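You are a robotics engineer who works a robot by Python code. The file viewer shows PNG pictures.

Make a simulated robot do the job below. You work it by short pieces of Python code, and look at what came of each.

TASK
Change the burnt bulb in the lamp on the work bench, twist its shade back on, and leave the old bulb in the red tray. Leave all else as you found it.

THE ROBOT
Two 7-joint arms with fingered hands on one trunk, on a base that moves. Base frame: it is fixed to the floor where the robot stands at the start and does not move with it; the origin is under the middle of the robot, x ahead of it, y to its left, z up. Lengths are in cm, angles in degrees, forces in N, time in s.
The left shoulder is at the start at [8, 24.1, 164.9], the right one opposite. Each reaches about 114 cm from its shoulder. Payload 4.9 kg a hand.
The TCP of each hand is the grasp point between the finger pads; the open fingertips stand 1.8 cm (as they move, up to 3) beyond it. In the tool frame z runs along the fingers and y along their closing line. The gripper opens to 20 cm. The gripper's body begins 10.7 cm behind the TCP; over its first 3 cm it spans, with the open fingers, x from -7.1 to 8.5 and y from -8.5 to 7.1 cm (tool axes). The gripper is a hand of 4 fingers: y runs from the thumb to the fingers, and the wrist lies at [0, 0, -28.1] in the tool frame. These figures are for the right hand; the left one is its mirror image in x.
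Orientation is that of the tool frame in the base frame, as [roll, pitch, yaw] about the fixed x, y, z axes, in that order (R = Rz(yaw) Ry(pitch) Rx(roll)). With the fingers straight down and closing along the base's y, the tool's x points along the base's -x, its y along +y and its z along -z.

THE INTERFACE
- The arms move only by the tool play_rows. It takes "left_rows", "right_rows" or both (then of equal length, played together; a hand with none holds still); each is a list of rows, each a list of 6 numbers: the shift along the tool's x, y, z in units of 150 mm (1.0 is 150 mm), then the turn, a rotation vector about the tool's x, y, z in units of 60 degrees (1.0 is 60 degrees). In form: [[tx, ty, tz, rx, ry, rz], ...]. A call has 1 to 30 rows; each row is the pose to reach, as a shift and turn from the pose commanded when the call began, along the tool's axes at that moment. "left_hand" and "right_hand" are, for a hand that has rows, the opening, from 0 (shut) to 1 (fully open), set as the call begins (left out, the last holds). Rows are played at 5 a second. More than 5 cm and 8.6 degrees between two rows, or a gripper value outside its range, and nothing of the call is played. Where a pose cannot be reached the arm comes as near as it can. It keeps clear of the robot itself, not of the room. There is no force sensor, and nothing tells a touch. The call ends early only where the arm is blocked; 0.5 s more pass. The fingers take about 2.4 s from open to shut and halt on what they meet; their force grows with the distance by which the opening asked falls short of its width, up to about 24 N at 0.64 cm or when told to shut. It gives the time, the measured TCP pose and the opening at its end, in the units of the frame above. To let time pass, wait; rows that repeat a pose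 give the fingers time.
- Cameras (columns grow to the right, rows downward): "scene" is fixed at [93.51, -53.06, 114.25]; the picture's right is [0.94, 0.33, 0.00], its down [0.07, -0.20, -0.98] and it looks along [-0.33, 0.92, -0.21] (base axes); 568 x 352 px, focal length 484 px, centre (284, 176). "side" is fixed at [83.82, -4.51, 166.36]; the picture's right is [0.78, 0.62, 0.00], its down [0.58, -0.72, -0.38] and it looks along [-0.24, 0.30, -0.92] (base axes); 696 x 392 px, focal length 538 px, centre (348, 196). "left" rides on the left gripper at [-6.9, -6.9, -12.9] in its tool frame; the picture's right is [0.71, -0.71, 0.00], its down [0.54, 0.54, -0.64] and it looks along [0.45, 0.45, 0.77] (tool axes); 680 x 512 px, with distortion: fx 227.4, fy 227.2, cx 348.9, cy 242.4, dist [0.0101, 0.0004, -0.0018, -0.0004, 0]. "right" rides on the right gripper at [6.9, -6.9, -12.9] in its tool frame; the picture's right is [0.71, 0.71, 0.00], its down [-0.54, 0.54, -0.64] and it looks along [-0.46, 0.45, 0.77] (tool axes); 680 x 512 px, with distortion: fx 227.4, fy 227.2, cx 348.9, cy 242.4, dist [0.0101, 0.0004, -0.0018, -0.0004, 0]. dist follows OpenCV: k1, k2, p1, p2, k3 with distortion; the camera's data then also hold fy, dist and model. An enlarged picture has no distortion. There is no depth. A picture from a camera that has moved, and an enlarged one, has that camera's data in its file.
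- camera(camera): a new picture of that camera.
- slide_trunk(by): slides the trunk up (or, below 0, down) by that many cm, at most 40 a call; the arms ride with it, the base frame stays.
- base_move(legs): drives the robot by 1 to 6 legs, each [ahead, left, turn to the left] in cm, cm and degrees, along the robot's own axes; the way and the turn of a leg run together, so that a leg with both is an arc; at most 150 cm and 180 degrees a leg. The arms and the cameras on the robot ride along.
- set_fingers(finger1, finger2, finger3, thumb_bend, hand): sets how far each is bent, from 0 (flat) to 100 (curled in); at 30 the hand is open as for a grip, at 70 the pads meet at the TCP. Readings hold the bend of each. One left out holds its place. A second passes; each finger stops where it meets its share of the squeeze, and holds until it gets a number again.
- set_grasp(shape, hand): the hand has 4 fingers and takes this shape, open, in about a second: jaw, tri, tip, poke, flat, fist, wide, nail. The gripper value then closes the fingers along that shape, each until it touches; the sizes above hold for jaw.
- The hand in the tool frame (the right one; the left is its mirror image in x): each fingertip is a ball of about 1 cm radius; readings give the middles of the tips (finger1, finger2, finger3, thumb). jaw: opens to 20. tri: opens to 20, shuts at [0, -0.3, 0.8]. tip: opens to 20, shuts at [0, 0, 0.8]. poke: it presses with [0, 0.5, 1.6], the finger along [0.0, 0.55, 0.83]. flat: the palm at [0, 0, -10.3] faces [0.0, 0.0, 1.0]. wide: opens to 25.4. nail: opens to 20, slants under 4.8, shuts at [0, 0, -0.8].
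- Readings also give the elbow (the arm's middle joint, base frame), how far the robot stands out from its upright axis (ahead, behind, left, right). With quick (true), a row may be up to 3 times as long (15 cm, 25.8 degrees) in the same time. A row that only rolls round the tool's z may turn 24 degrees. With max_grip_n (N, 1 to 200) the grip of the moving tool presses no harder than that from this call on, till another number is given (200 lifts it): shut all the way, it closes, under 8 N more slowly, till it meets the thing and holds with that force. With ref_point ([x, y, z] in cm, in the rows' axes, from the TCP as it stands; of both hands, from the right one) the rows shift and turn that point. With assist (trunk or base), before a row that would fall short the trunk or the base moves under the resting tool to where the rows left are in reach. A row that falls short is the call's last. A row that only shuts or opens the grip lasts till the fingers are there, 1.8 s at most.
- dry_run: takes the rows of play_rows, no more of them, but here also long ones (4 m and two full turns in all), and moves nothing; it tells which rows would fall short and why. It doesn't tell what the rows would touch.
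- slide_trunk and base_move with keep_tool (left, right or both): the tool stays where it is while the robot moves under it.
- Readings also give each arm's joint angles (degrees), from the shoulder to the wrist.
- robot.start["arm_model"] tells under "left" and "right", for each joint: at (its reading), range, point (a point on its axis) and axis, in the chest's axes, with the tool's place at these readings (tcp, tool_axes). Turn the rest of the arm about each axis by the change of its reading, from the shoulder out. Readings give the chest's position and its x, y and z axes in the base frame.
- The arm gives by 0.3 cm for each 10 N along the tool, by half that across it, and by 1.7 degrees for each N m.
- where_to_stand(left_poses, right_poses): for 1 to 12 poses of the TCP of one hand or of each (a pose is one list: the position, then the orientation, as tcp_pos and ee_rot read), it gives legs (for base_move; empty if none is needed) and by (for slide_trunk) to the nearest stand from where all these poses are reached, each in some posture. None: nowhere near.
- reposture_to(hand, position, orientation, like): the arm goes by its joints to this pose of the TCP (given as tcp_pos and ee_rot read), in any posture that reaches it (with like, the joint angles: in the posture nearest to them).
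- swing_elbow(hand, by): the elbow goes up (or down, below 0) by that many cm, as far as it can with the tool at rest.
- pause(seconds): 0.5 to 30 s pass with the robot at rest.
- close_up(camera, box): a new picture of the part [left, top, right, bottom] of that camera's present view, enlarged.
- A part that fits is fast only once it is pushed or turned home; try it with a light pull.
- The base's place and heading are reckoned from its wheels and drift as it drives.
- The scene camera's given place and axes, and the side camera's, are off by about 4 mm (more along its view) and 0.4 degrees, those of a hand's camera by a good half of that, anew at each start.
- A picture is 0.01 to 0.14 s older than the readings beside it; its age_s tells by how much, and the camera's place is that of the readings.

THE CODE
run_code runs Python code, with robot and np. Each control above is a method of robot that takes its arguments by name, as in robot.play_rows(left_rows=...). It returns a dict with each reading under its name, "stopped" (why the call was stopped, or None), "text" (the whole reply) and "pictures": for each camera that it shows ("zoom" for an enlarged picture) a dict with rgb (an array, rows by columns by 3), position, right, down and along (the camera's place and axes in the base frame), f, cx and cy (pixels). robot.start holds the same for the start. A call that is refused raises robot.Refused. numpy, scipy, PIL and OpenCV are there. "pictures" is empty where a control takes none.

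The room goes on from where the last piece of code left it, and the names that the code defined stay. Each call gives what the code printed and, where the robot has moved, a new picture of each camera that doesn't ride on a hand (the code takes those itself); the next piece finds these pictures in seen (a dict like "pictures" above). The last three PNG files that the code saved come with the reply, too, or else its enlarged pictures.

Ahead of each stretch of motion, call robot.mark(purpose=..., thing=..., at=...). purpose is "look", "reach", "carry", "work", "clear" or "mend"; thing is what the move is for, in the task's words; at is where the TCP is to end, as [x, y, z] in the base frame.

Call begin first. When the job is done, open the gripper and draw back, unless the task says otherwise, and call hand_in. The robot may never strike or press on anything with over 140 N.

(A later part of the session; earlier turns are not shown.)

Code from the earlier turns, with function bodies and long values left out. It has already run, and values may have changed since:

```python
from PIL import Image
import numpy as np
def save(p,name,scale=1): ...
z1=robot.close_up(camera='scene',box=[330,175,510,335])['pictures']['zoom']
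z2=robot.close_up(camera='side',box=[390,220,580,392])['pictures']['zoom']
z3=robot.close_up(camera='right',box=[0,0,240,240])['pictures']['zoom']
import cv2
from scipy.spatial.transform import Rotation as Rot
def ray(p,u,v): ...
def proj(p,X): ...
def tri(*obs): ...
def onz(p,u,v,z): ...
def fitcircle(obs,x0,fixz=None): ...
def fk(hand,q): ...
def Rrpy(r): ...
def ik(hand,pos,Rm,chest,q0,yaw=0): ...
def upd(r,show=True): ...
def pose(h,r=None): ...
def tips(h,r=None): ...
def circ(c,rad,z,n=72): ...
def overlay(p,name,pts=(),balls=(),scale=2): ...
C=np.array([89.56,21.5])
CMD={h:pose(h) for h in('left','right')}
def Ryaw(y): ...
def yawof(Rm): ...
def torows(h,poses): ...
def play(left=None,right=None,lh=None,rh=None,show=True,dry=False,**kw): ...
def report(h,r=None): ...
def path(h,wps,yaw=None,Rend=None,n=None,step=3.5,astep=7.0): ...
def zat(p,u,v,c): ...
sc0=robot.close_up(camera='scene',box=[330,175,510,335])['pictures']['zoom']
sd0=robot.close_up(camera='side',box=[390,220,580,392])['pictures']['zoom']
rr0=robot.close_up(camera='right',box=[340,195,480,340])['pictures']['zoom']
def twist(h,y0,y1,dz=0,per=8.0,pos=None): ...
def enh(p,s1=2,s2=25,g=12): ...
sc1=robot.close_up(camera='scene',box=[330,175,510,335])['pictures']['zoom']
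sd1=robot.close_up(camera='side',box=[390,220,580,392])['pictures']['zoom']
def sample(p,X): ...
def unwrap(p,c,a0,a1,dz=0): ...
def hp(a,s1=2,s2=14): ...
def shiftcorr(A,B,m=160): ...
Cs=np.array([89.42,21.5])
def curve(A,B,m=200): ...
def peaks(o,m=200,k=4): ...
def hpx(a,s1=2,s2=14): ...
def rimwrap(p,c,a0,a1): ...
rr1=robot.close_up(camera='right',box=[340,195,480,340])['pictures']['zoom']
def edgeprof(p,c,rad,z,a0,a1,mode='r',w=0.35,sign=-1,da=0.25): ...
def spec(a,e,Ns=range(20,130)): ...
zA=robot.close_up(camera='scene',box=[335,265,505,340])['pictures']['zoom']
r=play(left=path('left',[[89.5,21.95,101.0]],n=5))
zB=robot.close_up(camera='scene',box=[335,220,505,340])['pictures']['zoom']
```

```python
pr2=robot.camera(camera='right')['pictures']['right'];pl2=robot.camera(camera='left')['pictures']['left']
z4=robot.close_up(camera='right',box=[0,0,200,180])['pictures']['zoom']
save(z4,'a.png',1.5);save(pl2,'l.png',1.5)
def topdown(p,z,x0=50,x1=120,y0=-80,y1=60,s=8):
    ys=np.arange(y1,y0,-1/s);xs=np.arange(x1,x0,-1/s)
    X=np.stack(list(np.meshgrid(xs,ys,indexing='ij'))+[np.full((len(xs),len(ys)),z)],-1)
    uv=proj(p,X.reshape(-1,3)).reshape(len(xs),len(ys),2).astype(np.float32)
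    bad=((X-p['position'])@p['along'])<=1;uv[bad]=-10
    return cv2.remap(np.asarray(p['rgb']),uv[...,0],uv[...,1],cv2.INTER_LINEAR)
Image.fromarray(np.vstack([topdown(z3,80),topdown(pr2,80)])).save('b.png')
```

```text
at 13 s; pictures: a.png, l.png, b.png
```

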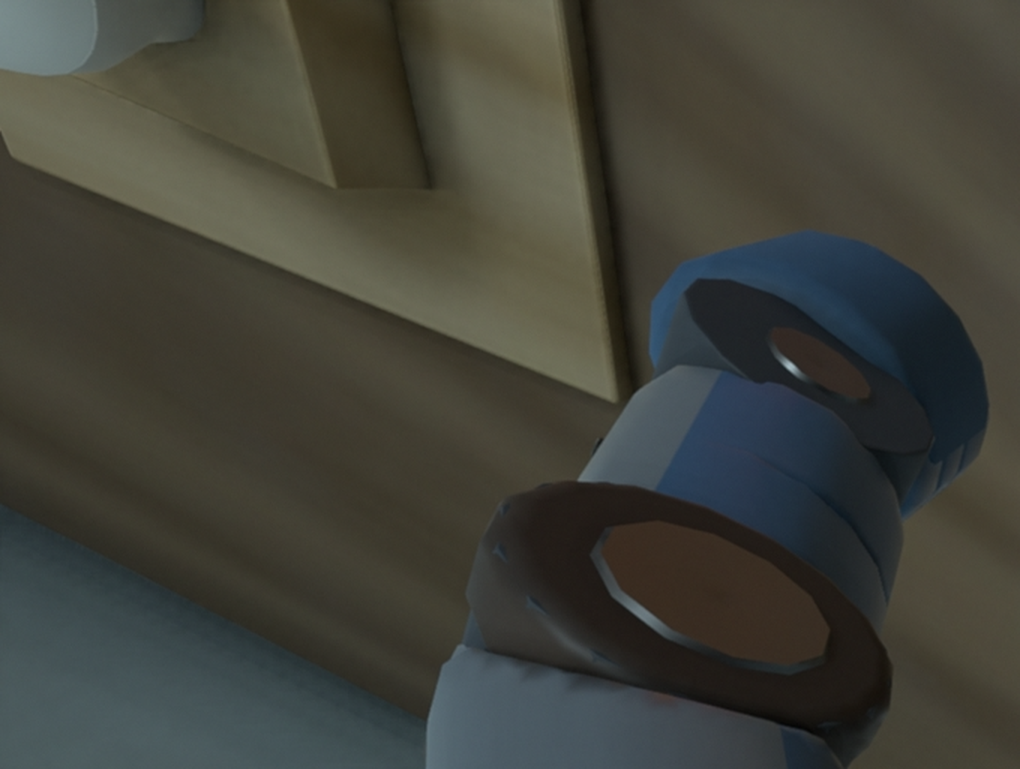

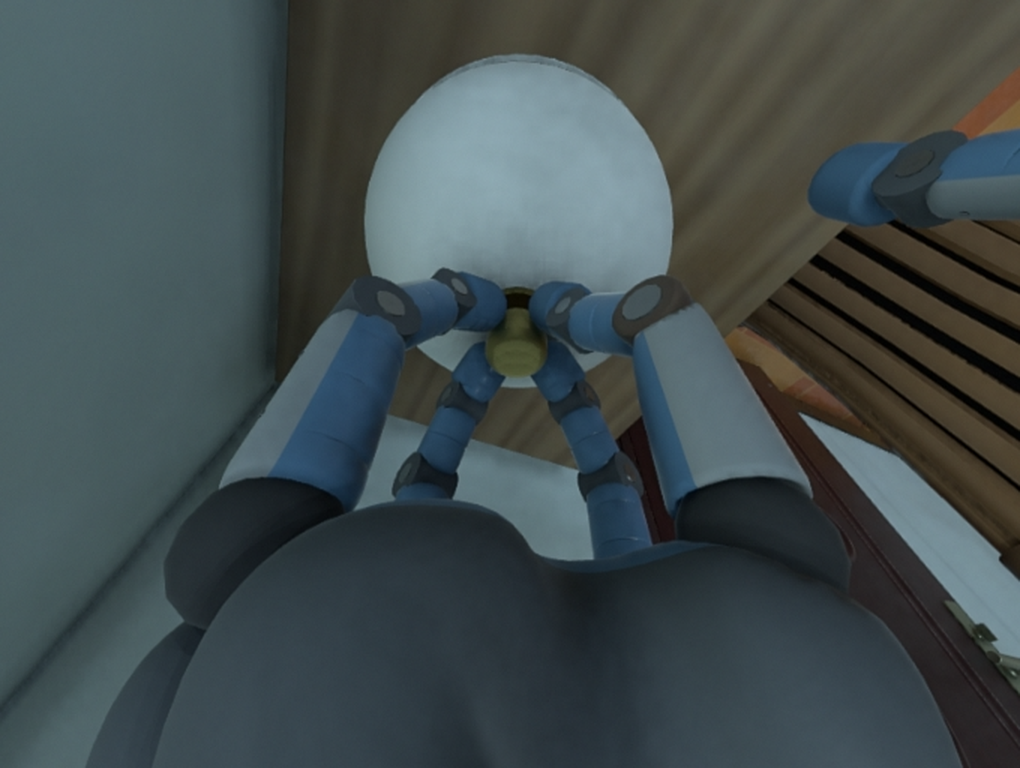

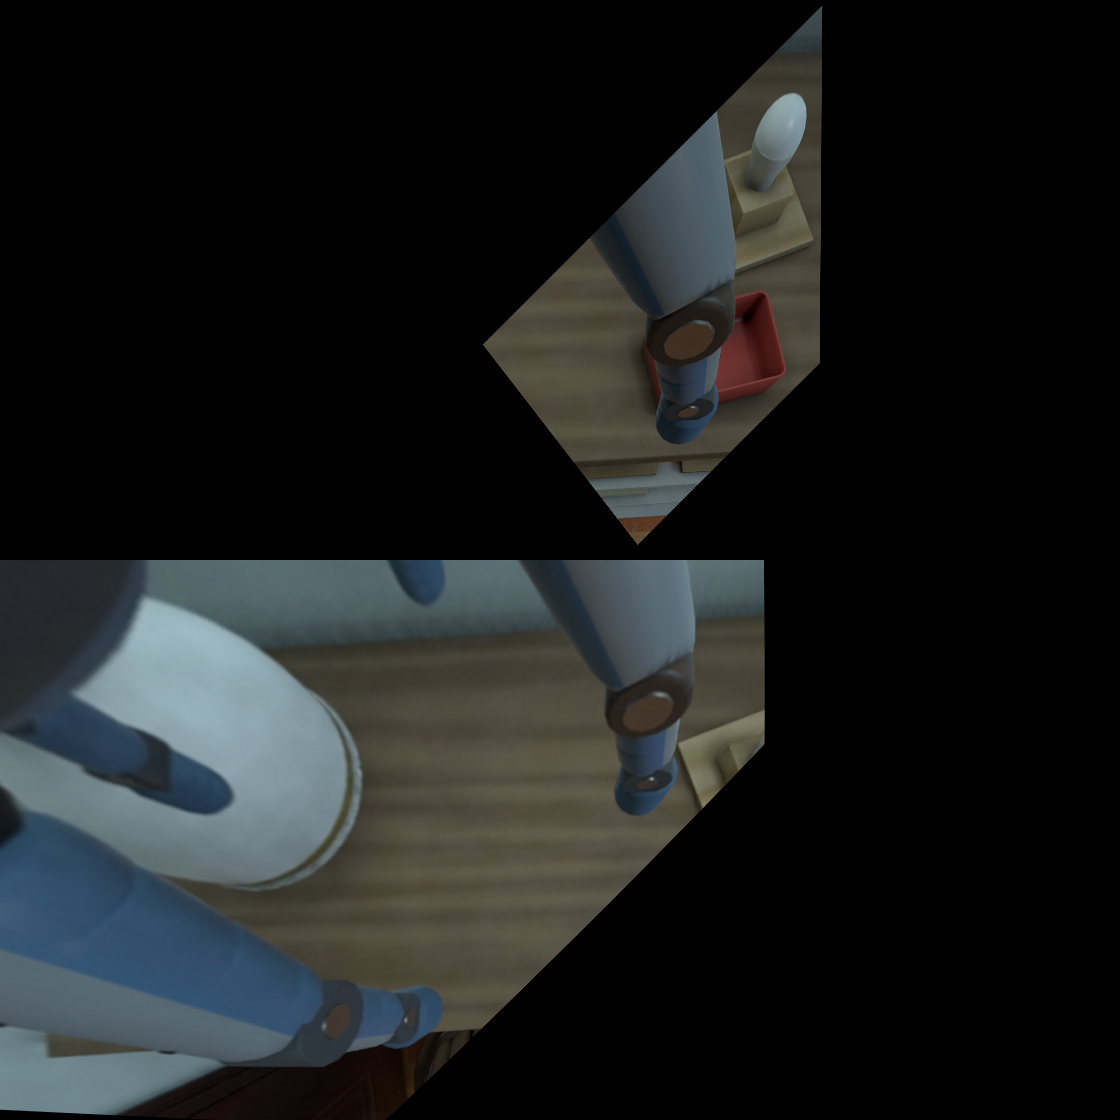

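```python
print('block far-left',tri((z3,205,455),(z4,338/1.5,187/1.5)))
print('block far-left bottom',onz(z4,430/1.5,188/1.5,80.2))
for z in (83,84,85): print(z,[onz(z3,u,v,z) for u,v in [(72,358),(190,391),(205,455)]])
def cone(p,pts):
    D=np.array([ray(p,u,v)[1] for u,v in pts]);a=np.linalg.lstsq(D,np.ones(len(D)),rcond=None)[0];n=np.linalg.norm(a);return a/n,np.arccos(1/n)
d,al=cone(z3,[(35,430),(45,411),(70,400),(45,455),(75,468),(110,472),(135,466)])
print(d,np.degrees(al))
for t in (48,50,52,54): print(t,(z3['position']+t*d).round(1),2*t*np.sin(al))
za=robot.close_up(camera='scene',box=[340,232,400,282])['pictures']['zoom']
zb_=robot.close_up(camera='scene',box=[445,245,505,292])['pictures']['zoom']
Image.fromarray(np.clip(np.hstack([za['rgb'],zb_['rgb']])*1.5,0,255).astype(np.uint8)).resize((1500,465),Image.LANCZOS).save('a.png')
zc=robot.close_up(camera='right',box=[335,215,415,290])['pictures']['zoom']
Image.fromarray(np.clip(zc['rgb']*1.5,0,255).astype(np.uint8)).save('b.png')
save(pr2,'r.png',1.5)
```

```text
block far-left (array([ 95.14, -29.39,  82.71]), [0.16, 0.16])
block far-left bottom [ 95.04 -29.2   80.2 ]
83 [array([ 91.88, -36.73,  83.  ]), array([ 89.38, -31.03,  83.  ]), array([ 94.89, -29.41,  83.  ])]
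84 [array([ 90.55, -35.97,  84.  ]), array([ 88.14, -30.46,  84.  ]), array([ 93.47, -28.9 ,  84.  ])]
85 [array([ 89.22, -35.22,  85.  ]), array([ 86.89, -29.89,  85.  ]), array([ 92.04, -28.38,  85.  ])]
[ 0.78335477 -0.35645206 -0.50921237] 2.4471361003176537
48 [ 88.9 -30.8  89.1] 4.09896940632356
50 [ 90.5 -31.5  88.1] 4.269759798253708
52 [ 92.1 -32.2  87.1] 4.440550190183856
54 [ 93.6 -32.9  86. ] 4.611340582114005
at 13 s; pictures: a.png, b.png, r.png
```

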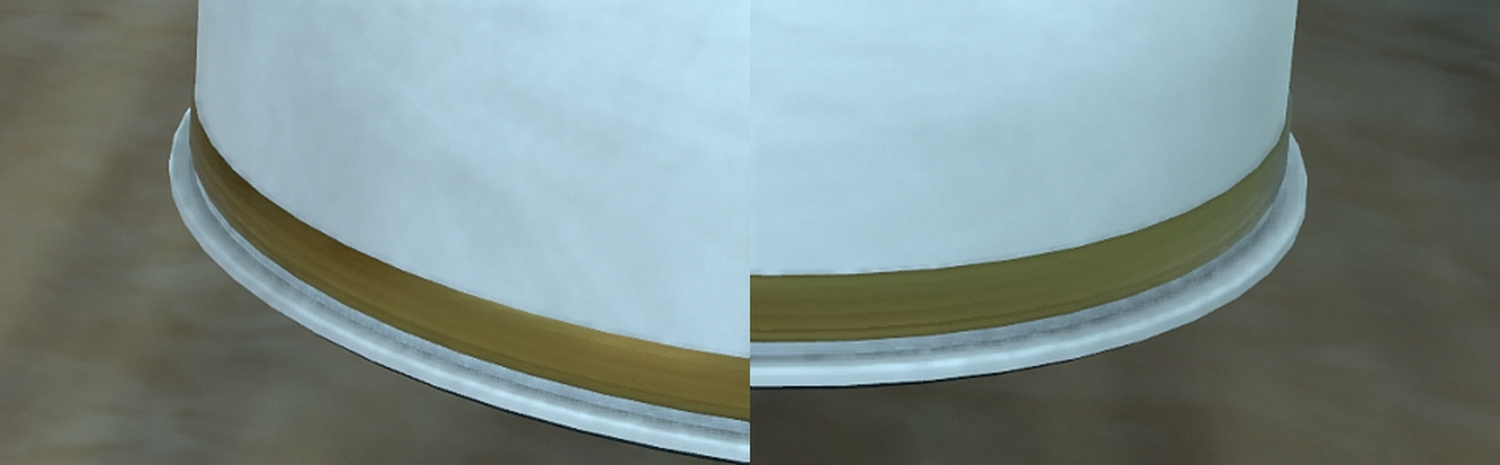

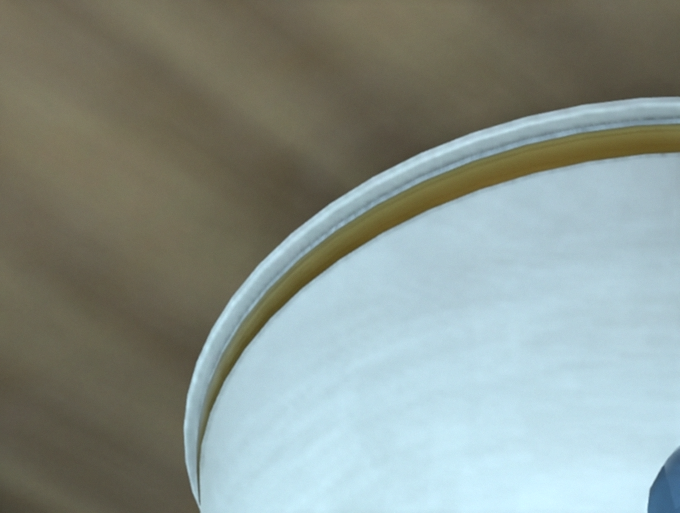

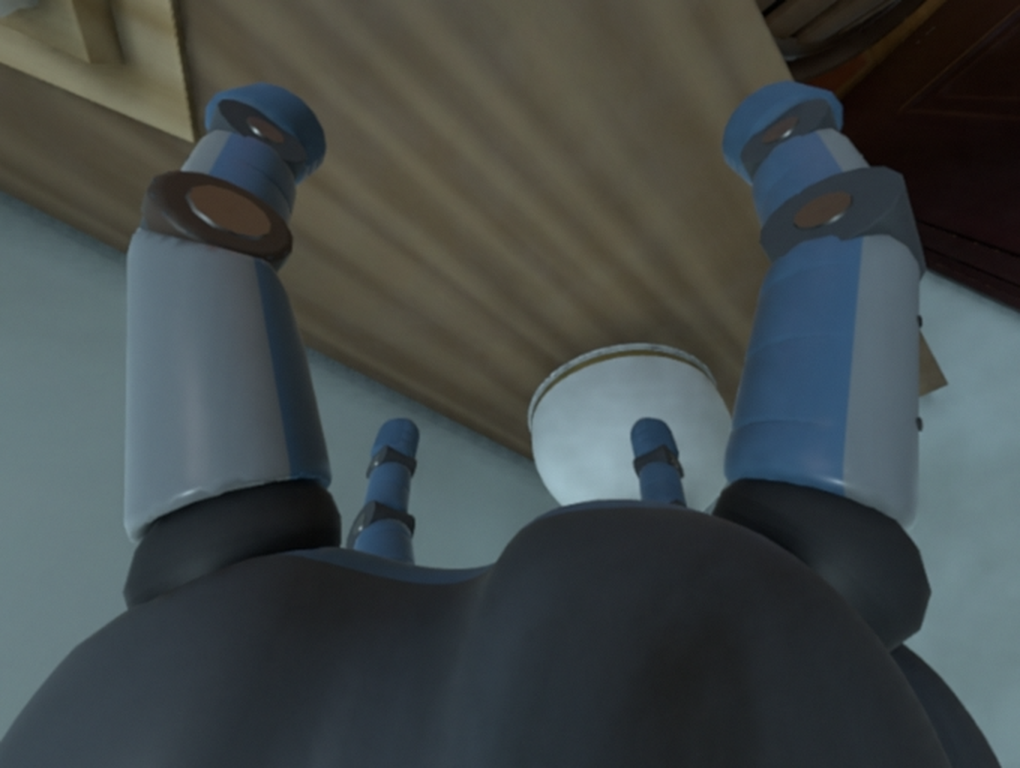

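```python
CMD['right']=(pose('right')[0],Ryaw(-0.3))
P=path('right',[[82,-10,104],[82,-22,107]],yaw=-50)
play(right=P,dry=True)
robot.mark(purpose='look',thing='lamp',at=[82,-22,107])
r=play(right=P,rh=0.4)
pr3=robot.camera(camera='right')['pictures']['right'];save(pr3,'r.png',1.7)
```

```text
every row is in reach
right fingertips at the last pose, as now bent (base frame): [[74.9, -13.6, 106.3], [90.2, -15.0, 106.3], [88.9, -30.3, 106.3], [73.4, -29.0, 106.3]]
t=15.7 stop=None right pos [ 81.68 -21.92 107.03] rot [ -0.2  -0.  -50.2] err [-0.32  0.08  0.03] [-0.2  0.1 -0.2] w 7.99 q [2.1, 8.6, 1.7, 107.0, -0.5, -115.4, -44.2] chest z 164.87
at 16 s; pictures: scene, side, r.png
```

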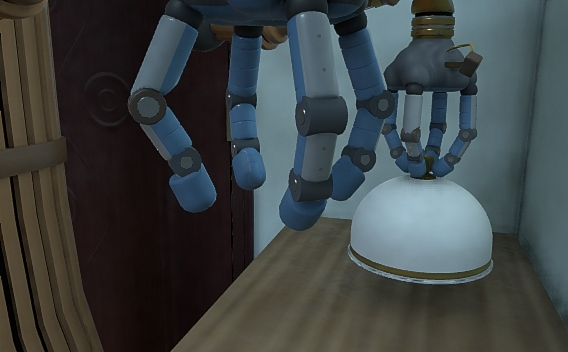

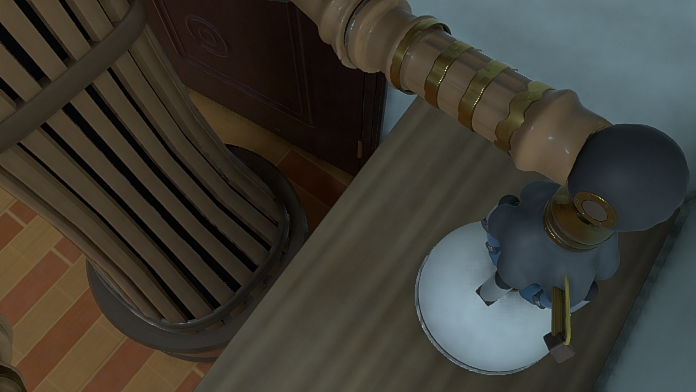

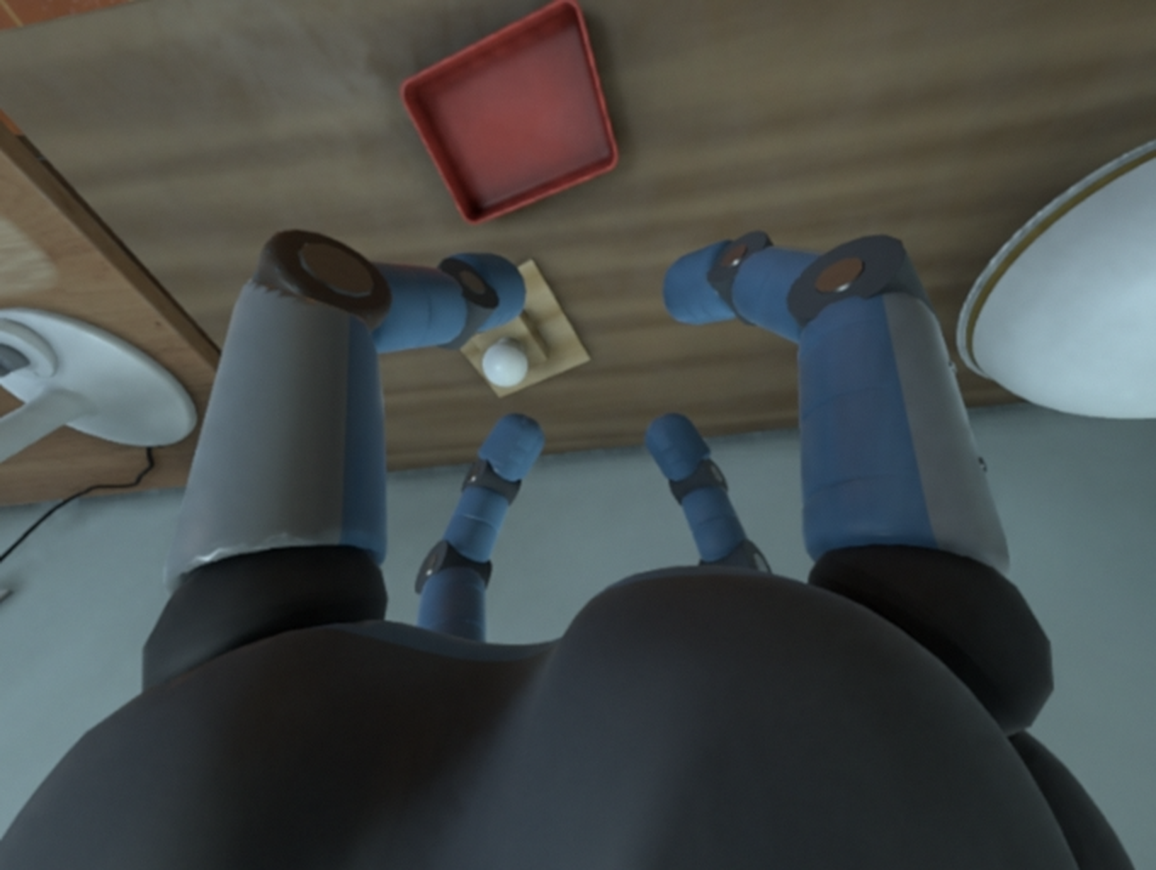

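```python
z5=robot.close_up(camera='right',box=[0,0,200,380])['pictures']['zoom'];save(z5,'a.png',1.7)
z6=robot.close_up(camera='right',box=[0,160,140,300])['pictures']['zoom'];save(z6,'b.png',1.5)
Image.fromarray(topdown(pr3,79.4,x0=40,x1=150,y0=-160,y1=40,s=6)).save('c.png')
print([onz(pr3,u/1.7,v/1.7,79.4) for u,v in [(0,30),(130,0),(0,110),(218,352),(385,470),(800,430),(150,447),(0,505)]])
```

```text
[array([ 65.58, -64.59,  79.4 ]), array([ 64.81, -53.83,  79.4 ]), array([ 69.78, -69.61,  79.4 ]), array([ 92.56, -68.51,  79.4 ]), array([114.79, -57.83,  79.4 ]), array([111.72,   4.57,  79.4 ]), array([106.96, -89.78,  79.4 ]), array([ 117.75, -125.49,   79.4 ])]
at 16 s; pictures: a.png, b.png, c.png
```

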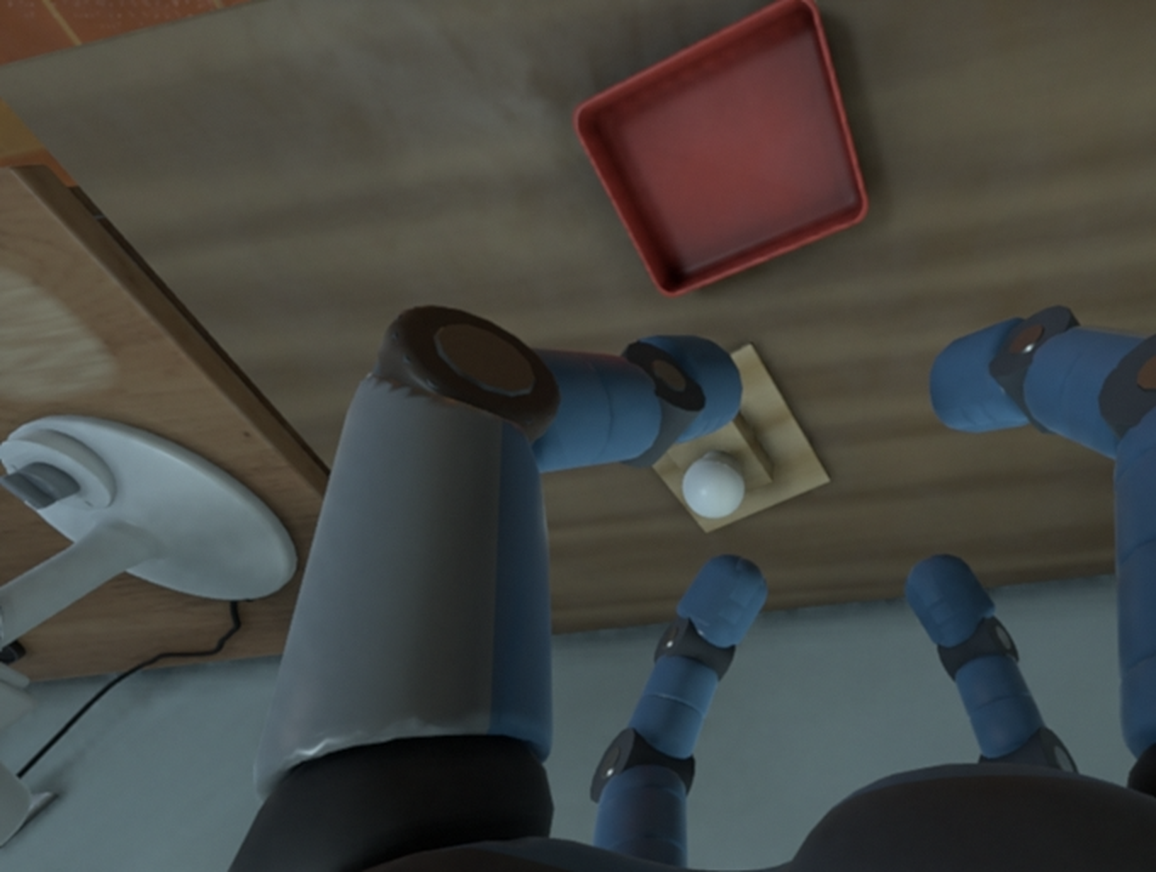

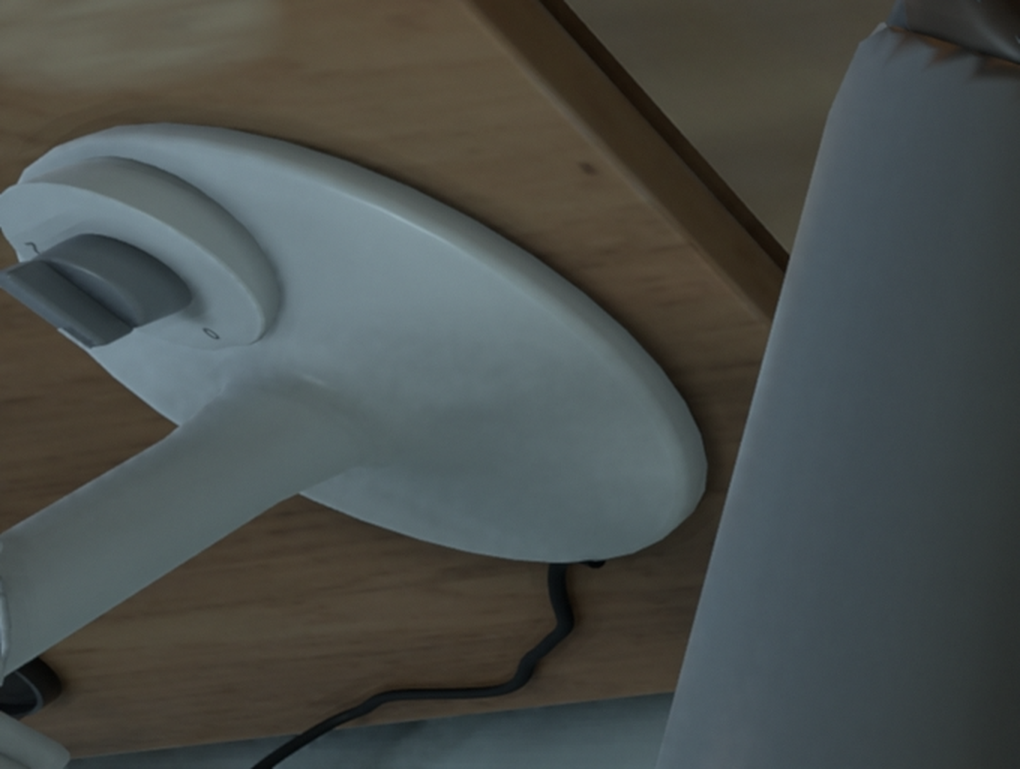

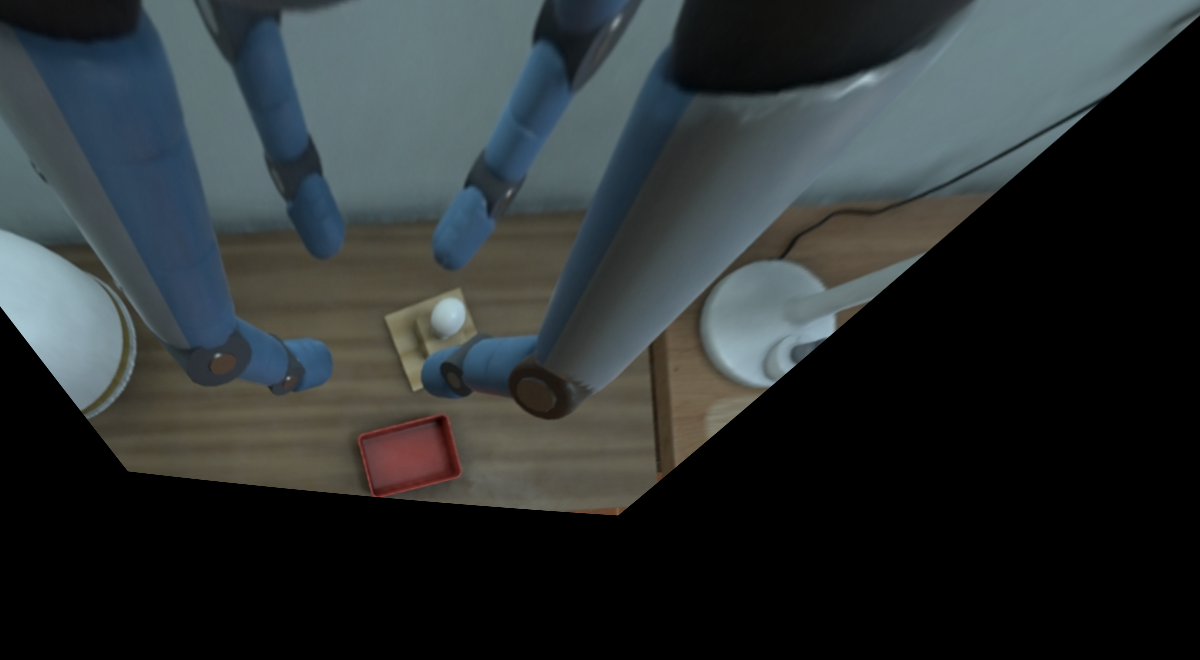

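```python
Rt=Rot.from_euler('x',-30,degrees=True).as_matrix()@Ryaw(-15)
P=path('left',[[90.5,23,109]],Rend=Rt,n=9)
play(left=P,dry=True)
robot.mark(purpose='look',thing='underside of the lamp shade',at=[90.5,23,109])
r=play(left=P)
print(r['left_fingertips'],r['left_elbow'])
zB=robot.close_up(camera='scene',box=[340,130,530,290])['pictures']['zoom']
Image.fromarray(np.clip(zB['rgb']*1.6,0,255).astype(np.uint8)).resize((1136,704),Image.LANCZOS).save('a.png')
```

```text
every row is in reach
left fingertips at the last pose, as now bent (base frame): [[92.5, 22.0, 108.7], [90.9, 24.3, 107.4], [88.4, 23.0, 108.2], [89.8, 20.8, 109.4]]
t=17.9 stop=None left pos [ 90.43  22.95 109.11] rot [-29.3  -3.6 -14.8] err [-0.07 -0.05  0.11] [ 0.6  0.2 -0.2] w 2.22 q [-0.4, 18.9, 9.5, 91.1, 28.1, -111.7, 76.8] chest z 164.83
[[-2.3, -0.07, 0.77], [0.01, 2.01, 0.63], [2.12, -0.02, 0.78], [-0.01, -2.19, 0.88]] [50.17, 30.24, 123.84]
at 18 s; pictures: scene, side, a.png
```

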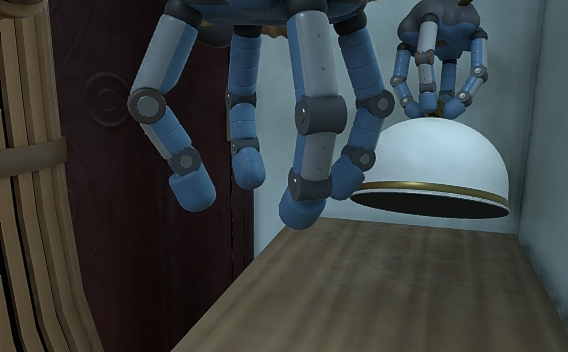

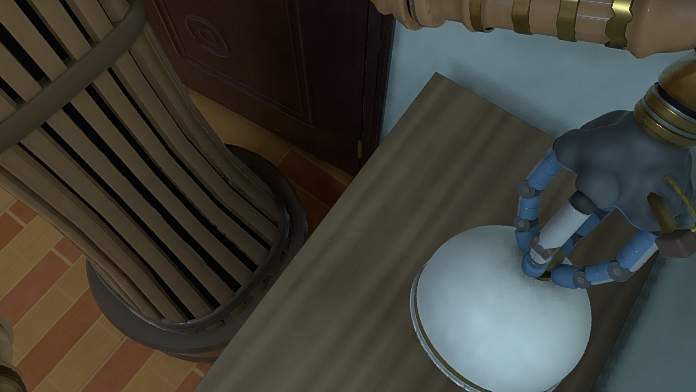

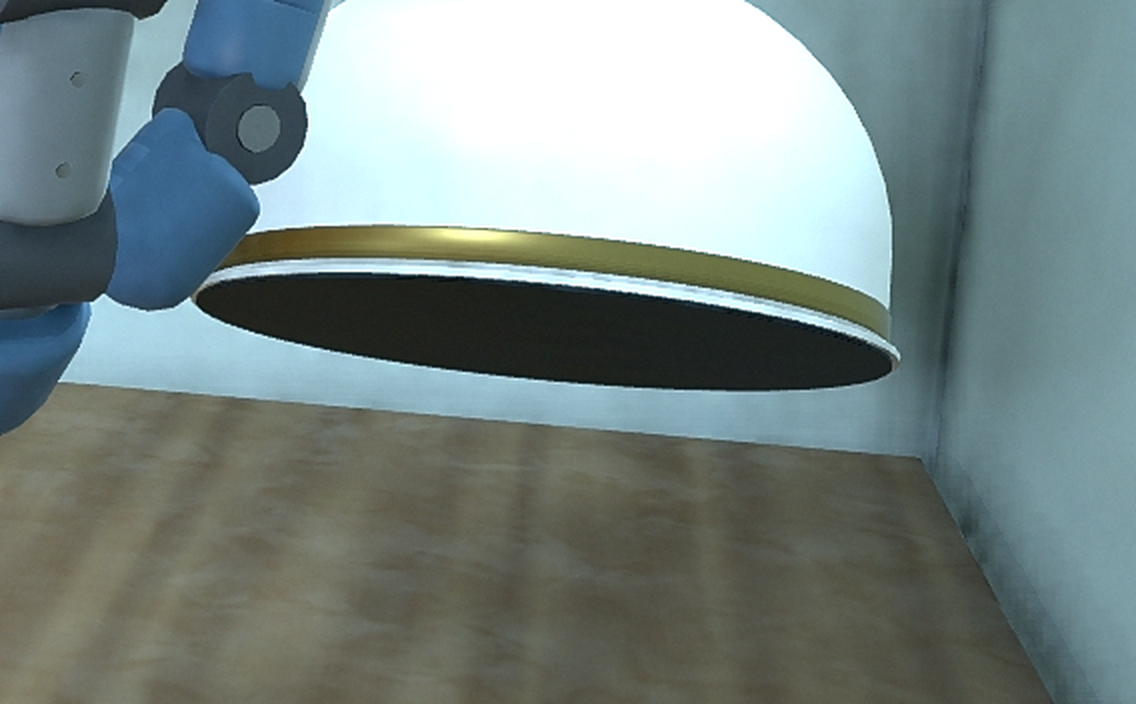

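```python
p,Rm=pose('left')
def circ3(c,ax,rad,n=72):
    ax=ax/np.linalg.norm(ax);e1=np.cross(ax,[0,1,0.]);e1/=np.linalg.norm(e1);e2=np.cross(ax,e1);a=np.linspace(0,2*np.pi,n,endpoint=False)
    return c+rad*(np.outer(np.cos(a),e1)+np.outer(np.sin(a),e2))
off=np.array([-0.05,-0.4,0])
overlay(zB,'a.png',[circ3(p+off+15.3*Rm[:,2],Rm[:,2],11.07)],[],2)
pl=robot.camera(camera='left')['pictures']['left']
Image.fromarray(np.hstack([pl2['rgb'][:330,180:520],pl['rgb'][:330,180:520]])).resize((1360,660),Image.LANCZOS).save('l.png')
```

```text
at 18 s; pictures: a.png, l.png
```

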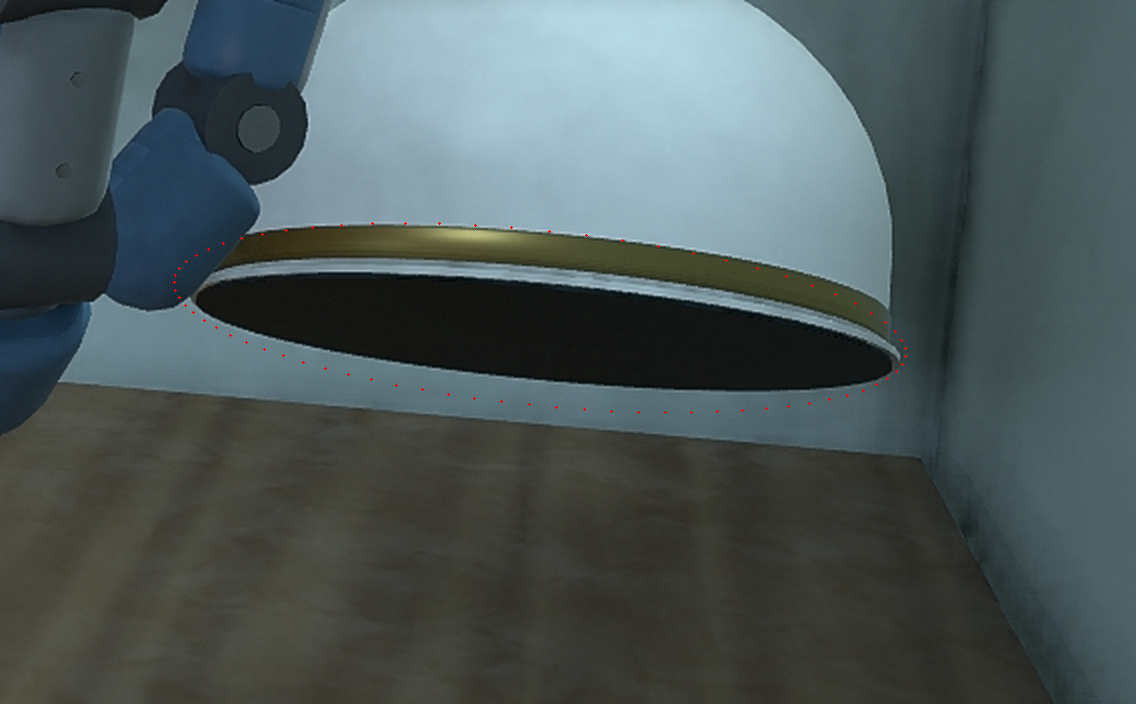

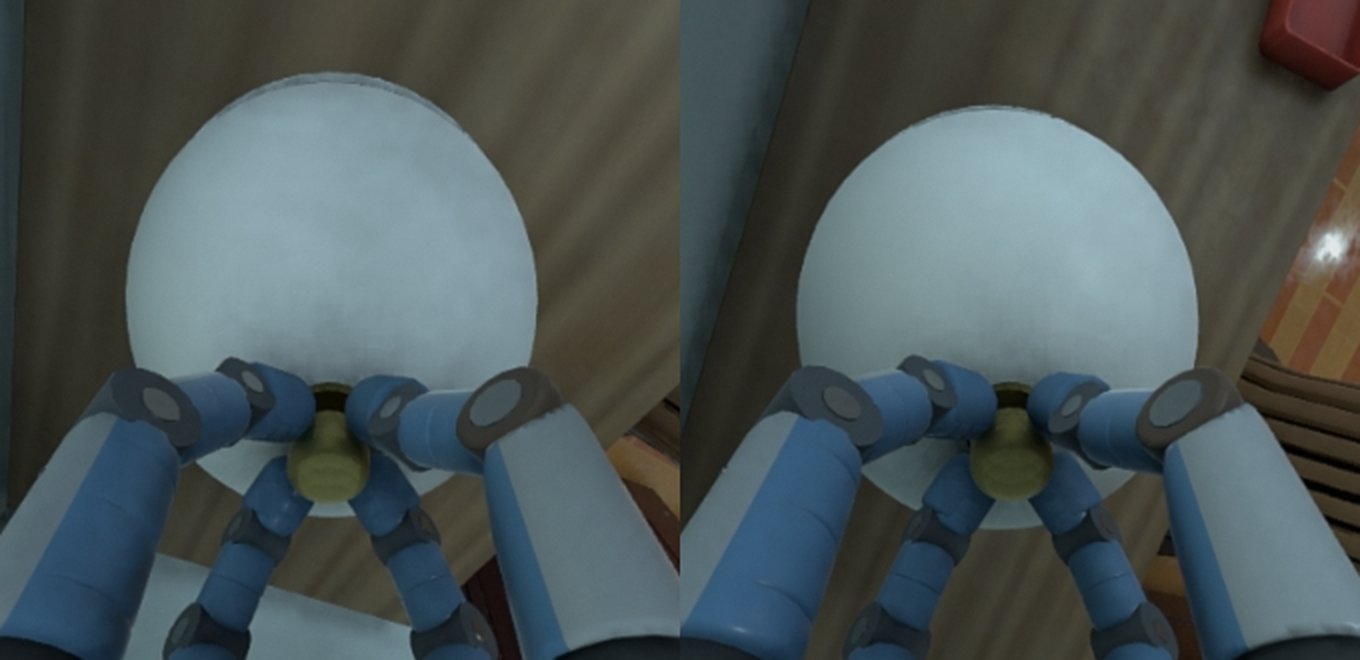

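```python
robot.mark(purpose='mend',thing='lamp, back to its place on the bench',at=[89.4,21.8,95.0])
r=play(left=path('left',[[89.4,21.8,98.0]],yaw=-45,n=10))
print(r['left_fingertips'])
zB=robot.close_up(camera='scene',box=[330,175,510,335])['pictures']['zoom']
p,Rm=pose('left')
overlay(zB,'a.png',[circ3(p+off+15.3*Rm[:,2],Rm[:,2],11.07)],[],2)
zS=robot.close_up(camera='side',box=[390,220,580,392])['pictures']['zoom']
overlay(zS,'b.png',[circ3(p+off+15.3*Rm[:,2],Rm[:,2],11.07)],[],1.6)
```

```text
t=20.8 stop=None left pos [89.32 21.61 98.15] rot [ -0.3   0.1 -45. ] err [-0.08 -0.19  0.15] [-0.2  0.2  0. ] w 2.24 q [-3.1, 15.9, -5.9, 84.7, 1.9, -100.3, 54.4] chest z 164.88
[[-2.29, 0.03, 0.85], [-0.03, 2.07, 0.89], [2.12, -0.02, 0.78], [-0.01, -2.19, 0.88]]
at 21 s; pictures: scene, side, a.png, b.png
```

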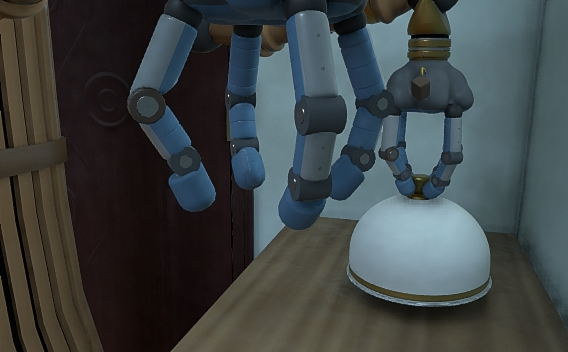

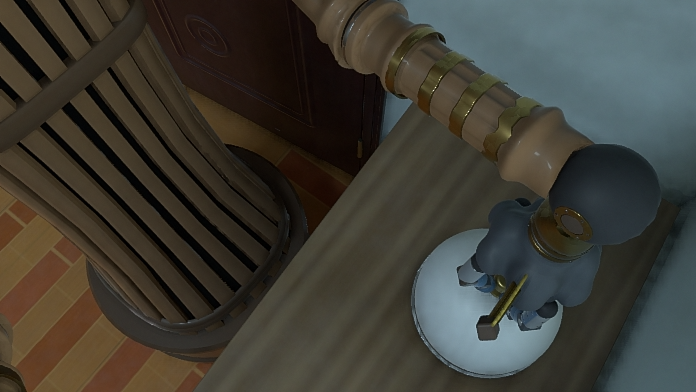

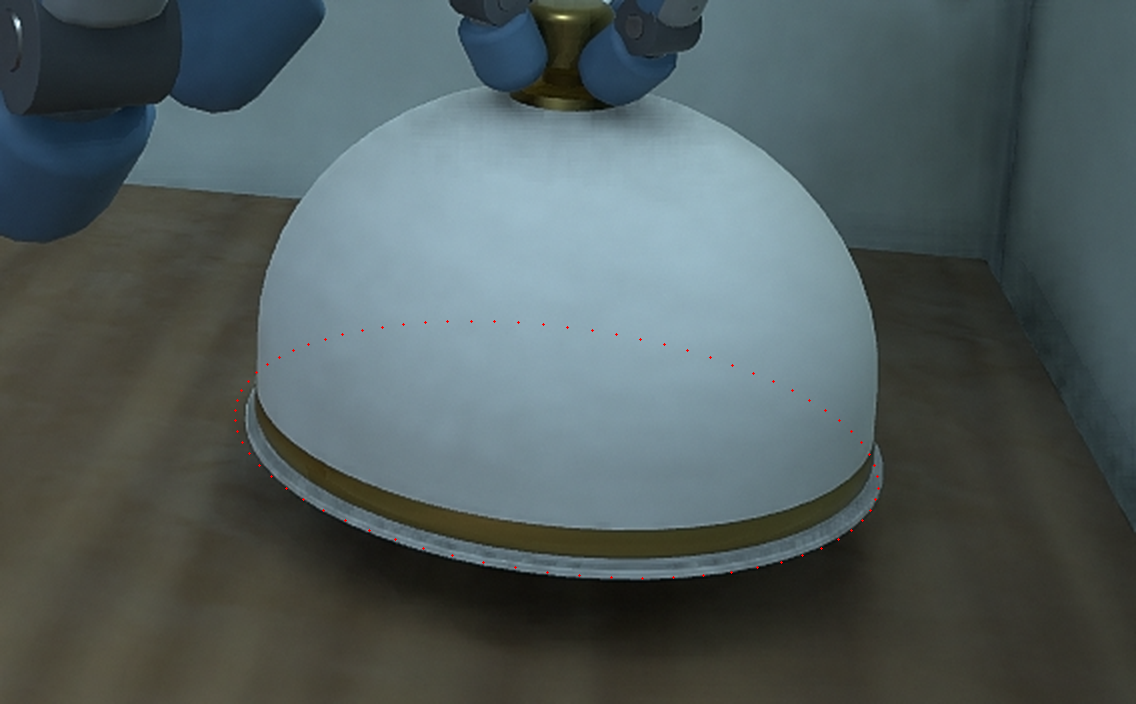

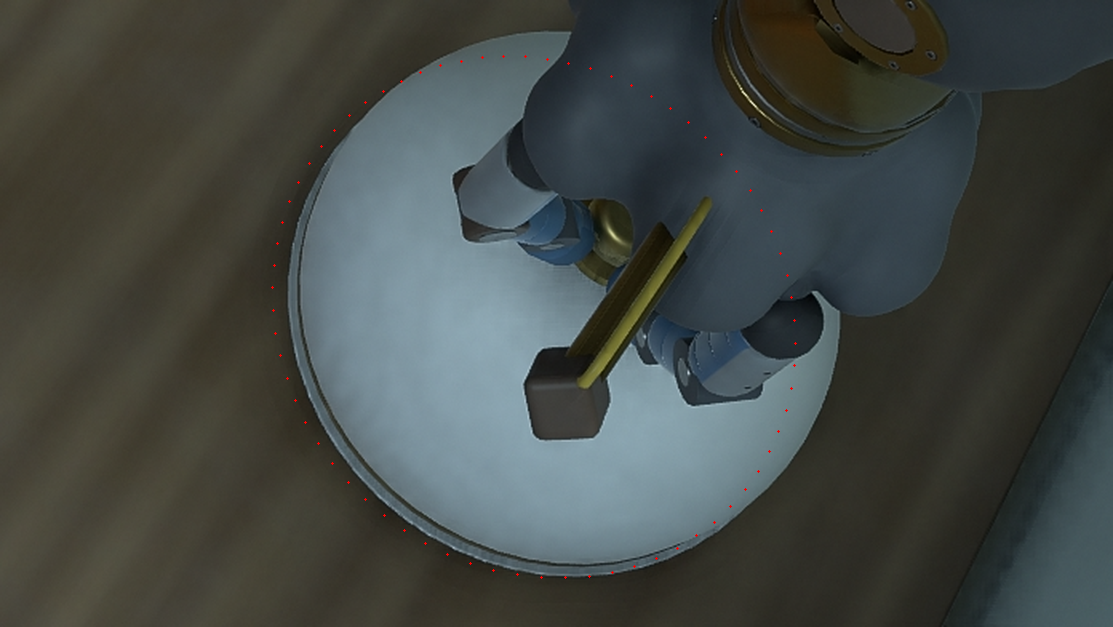

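```python
robot.mark(purpose='mend',thing='lamp, back to its place on the bench',at=[89.5,21.9,94.5])
r=play(left=path('left',[[89.5,21.9,94.5]],n=6))
print(r['left_fingertips'],r['left_bend'])
def facetpics():
    return dict(s1=robot.close_up(camera='side',box=[400,290,500,370])['pictures']['zoom'],
                s2=robot.close_up(camera='side',box=[430,325,540,390])['pictures']['zoom'],
                c=robot.close_up(camera='scene',box=[340,270,495,335])['pictures']['zoom'],
                k=robot.close_up(camera='left',box=[300,150,400,260])['pictures']['zoom'])
F0=facetpics()
zB=robot.close_up(camera='scene',box=[330,175,510,335])['pictures']['zoom']
overlay(zB,'a.png',[circ(Cs,11.07,79.9)],[],2)
save(F0['s1'],'b.png',1.3);save(F0['k'],'l.png',1.3)
```

```text
t=22.7 stop=None left pos [89.4  21.55 95.13] rot [ -0.    0.  -45.2] err [-0.1  -0.35  0.63] [-0.   0.  -0.2] w 2.28 q [-3.2, 16.1, -5.9, 80.2, 1.7, -96.1, 54.3] chest z 164.91
[[-2.19, -0.06, 0.81], [-0.03, 2.07, 0.89], [2.12, -0.02, 0.78], [0.03, -2.12, 0.79]] [65.0, 65.0, 66.0, 66.0]
at 23 s; pictures: scene, side, a.png, b.png, l.png
```

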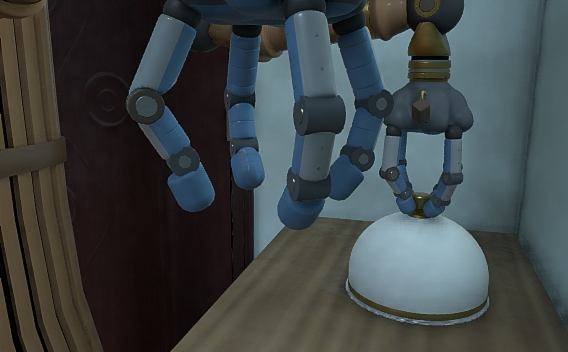

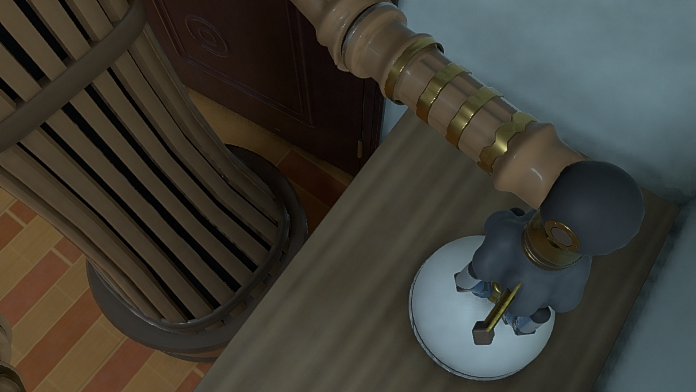

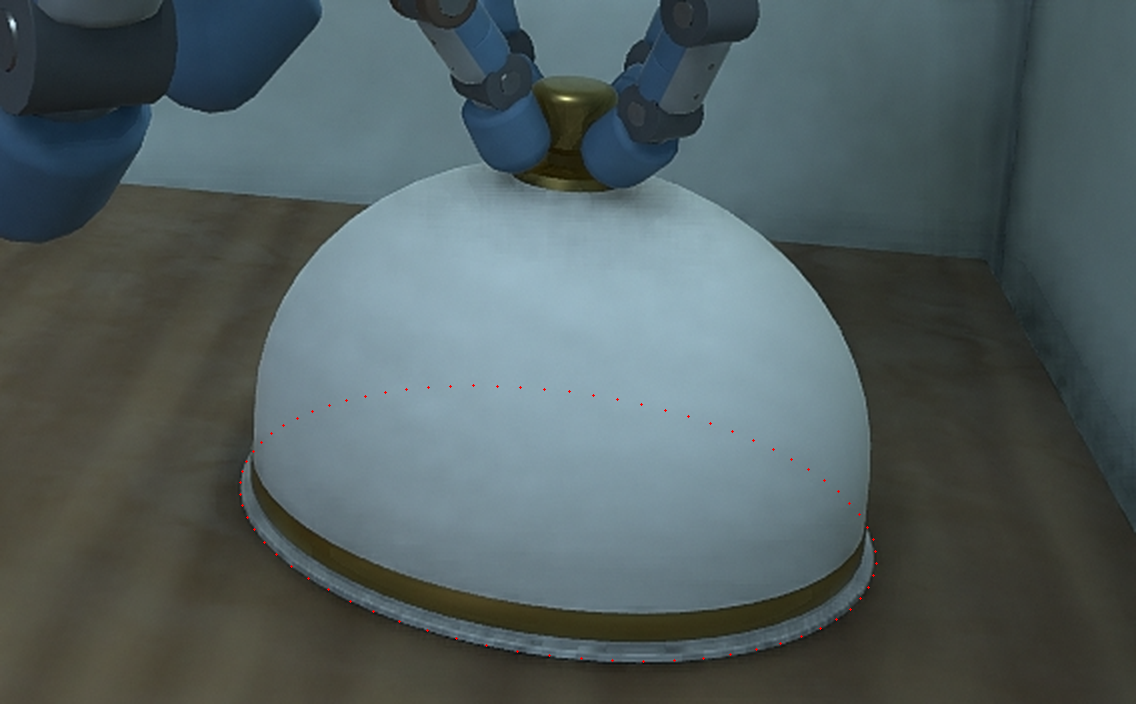

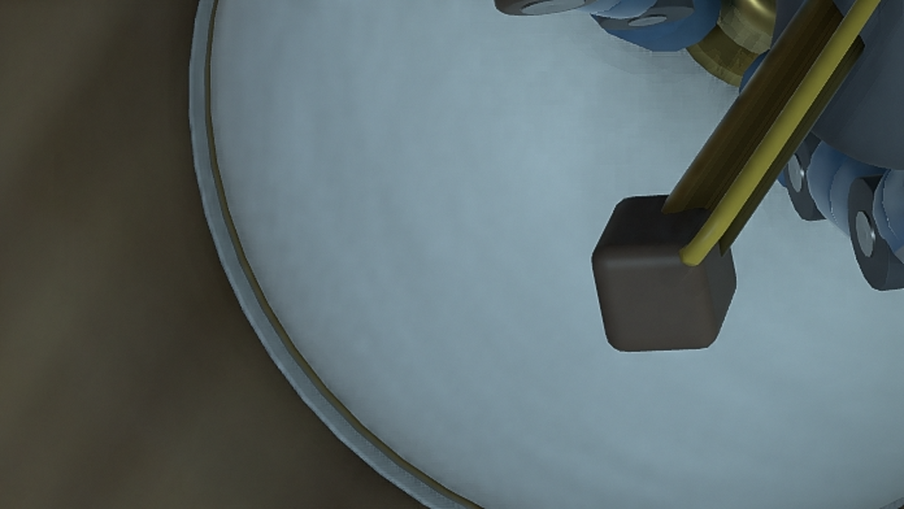

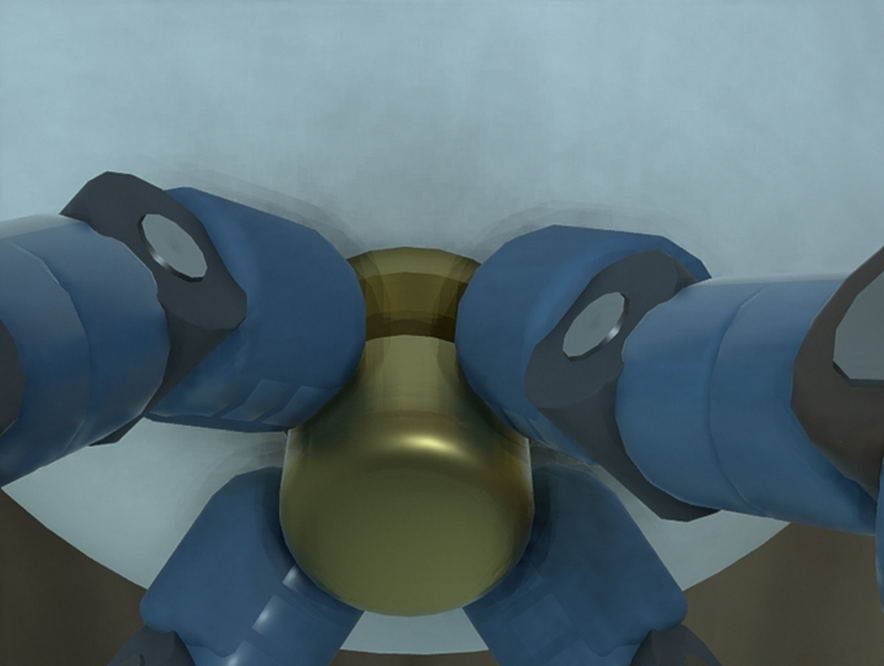

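```python
def phase(a,e,N=56):
    e=e-np.polyval(np.polyfit(a,e,5),a);e=np.clip(e,-0.04,0.04);wn=np.hanning(len(a))
    c=(e*wn*np.exp(-1j*N*np.radians(a))).sum()/wn.sum()*2
    return round(float(abs(c)),4),round(float((-np.degrees(np.angle(c))/N)%(360/N)),2)
def rimphase(F,c=C):
    o=[]
    for k,a0,a1 in(('s1',-152,-92),('s2',-105,-48)):
        a,e=edgeprof(F[k],c,11.03,80.0,a0,a1,w=0.45);o.append((k,round(float(e.mean()),2),phase(a,e)))
    a,e=edgeprof(F['c'],Cs,11.07,79.9,-140,-35,'z',0.45,1);o.append(('c rim',round(float(e.mean()),2),phase(a,e)))
    a,e=edgeprof(F['c'],Cs,10.6,81.4,-140,-35,'z',0.4,1);o.append(('c band',round(float(e.mean()),2),phase(a,e)))
    return o
print(rimphase(F0))
robot.mark(purpose='work',thing='lamp shade',at=[89.45,21.7,94.6])
r=play(left=twist('left',-45,-22.5,per=5.7,pos=[89.45,21.7,94.55]))
print(r['left_fingertips'],r['left_bend'])
F1=facetpics();print(rimphase(F1))
Image.fromarray(np.hstack([F0['k']['rgb'],F1['k']['rgb']])).save('l.png')
Image.fromarray(np.clip(np.vstack([F0['c']['rgb'],F1['c']['rgb']])*1.5,0,255).astype(np.uint8)).resize((1000,1240),Image.LANCZOS).save('a.png')
```

```text
[('s1', 0.03, (0.0072, 1.55)), ('s2', 0.13, (0.0063, 0.96)), ('c rim', -0.02, (0.0041, 3.37)), ('c band', -0.12, (0.004, 4.33))]
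t=24.0 stop=None left pos [89.46 21.64 95.12] rot [ -0.2  -0.1 -23.2] err [ 0.01 -0.06  0.57] [-0.2 -0.  -0.7] w 2.3 q [-5.6, 15.9, -2.7, 80.5, 0.9, -96.1, 75.4] chest z 164.95
[[-2.33, -0.14, 0.74], [-0.31, 2.14, 0.81], [1.85, 0.24, 0.79], [0.03, -2.12, 0.79]] [65.0, 65.0, 67.0, 65.0]
[('s1', 0.04, (0.0066, 1.53)), ('s2', 0.14, (0.0067, 0.96)), ('c rim', -0.03, (0.0045, 3.34)), ('c band', -0.07, (0.0038, 5.48))]
at 24 s; pictures: scene, side, l.png, a.png
```

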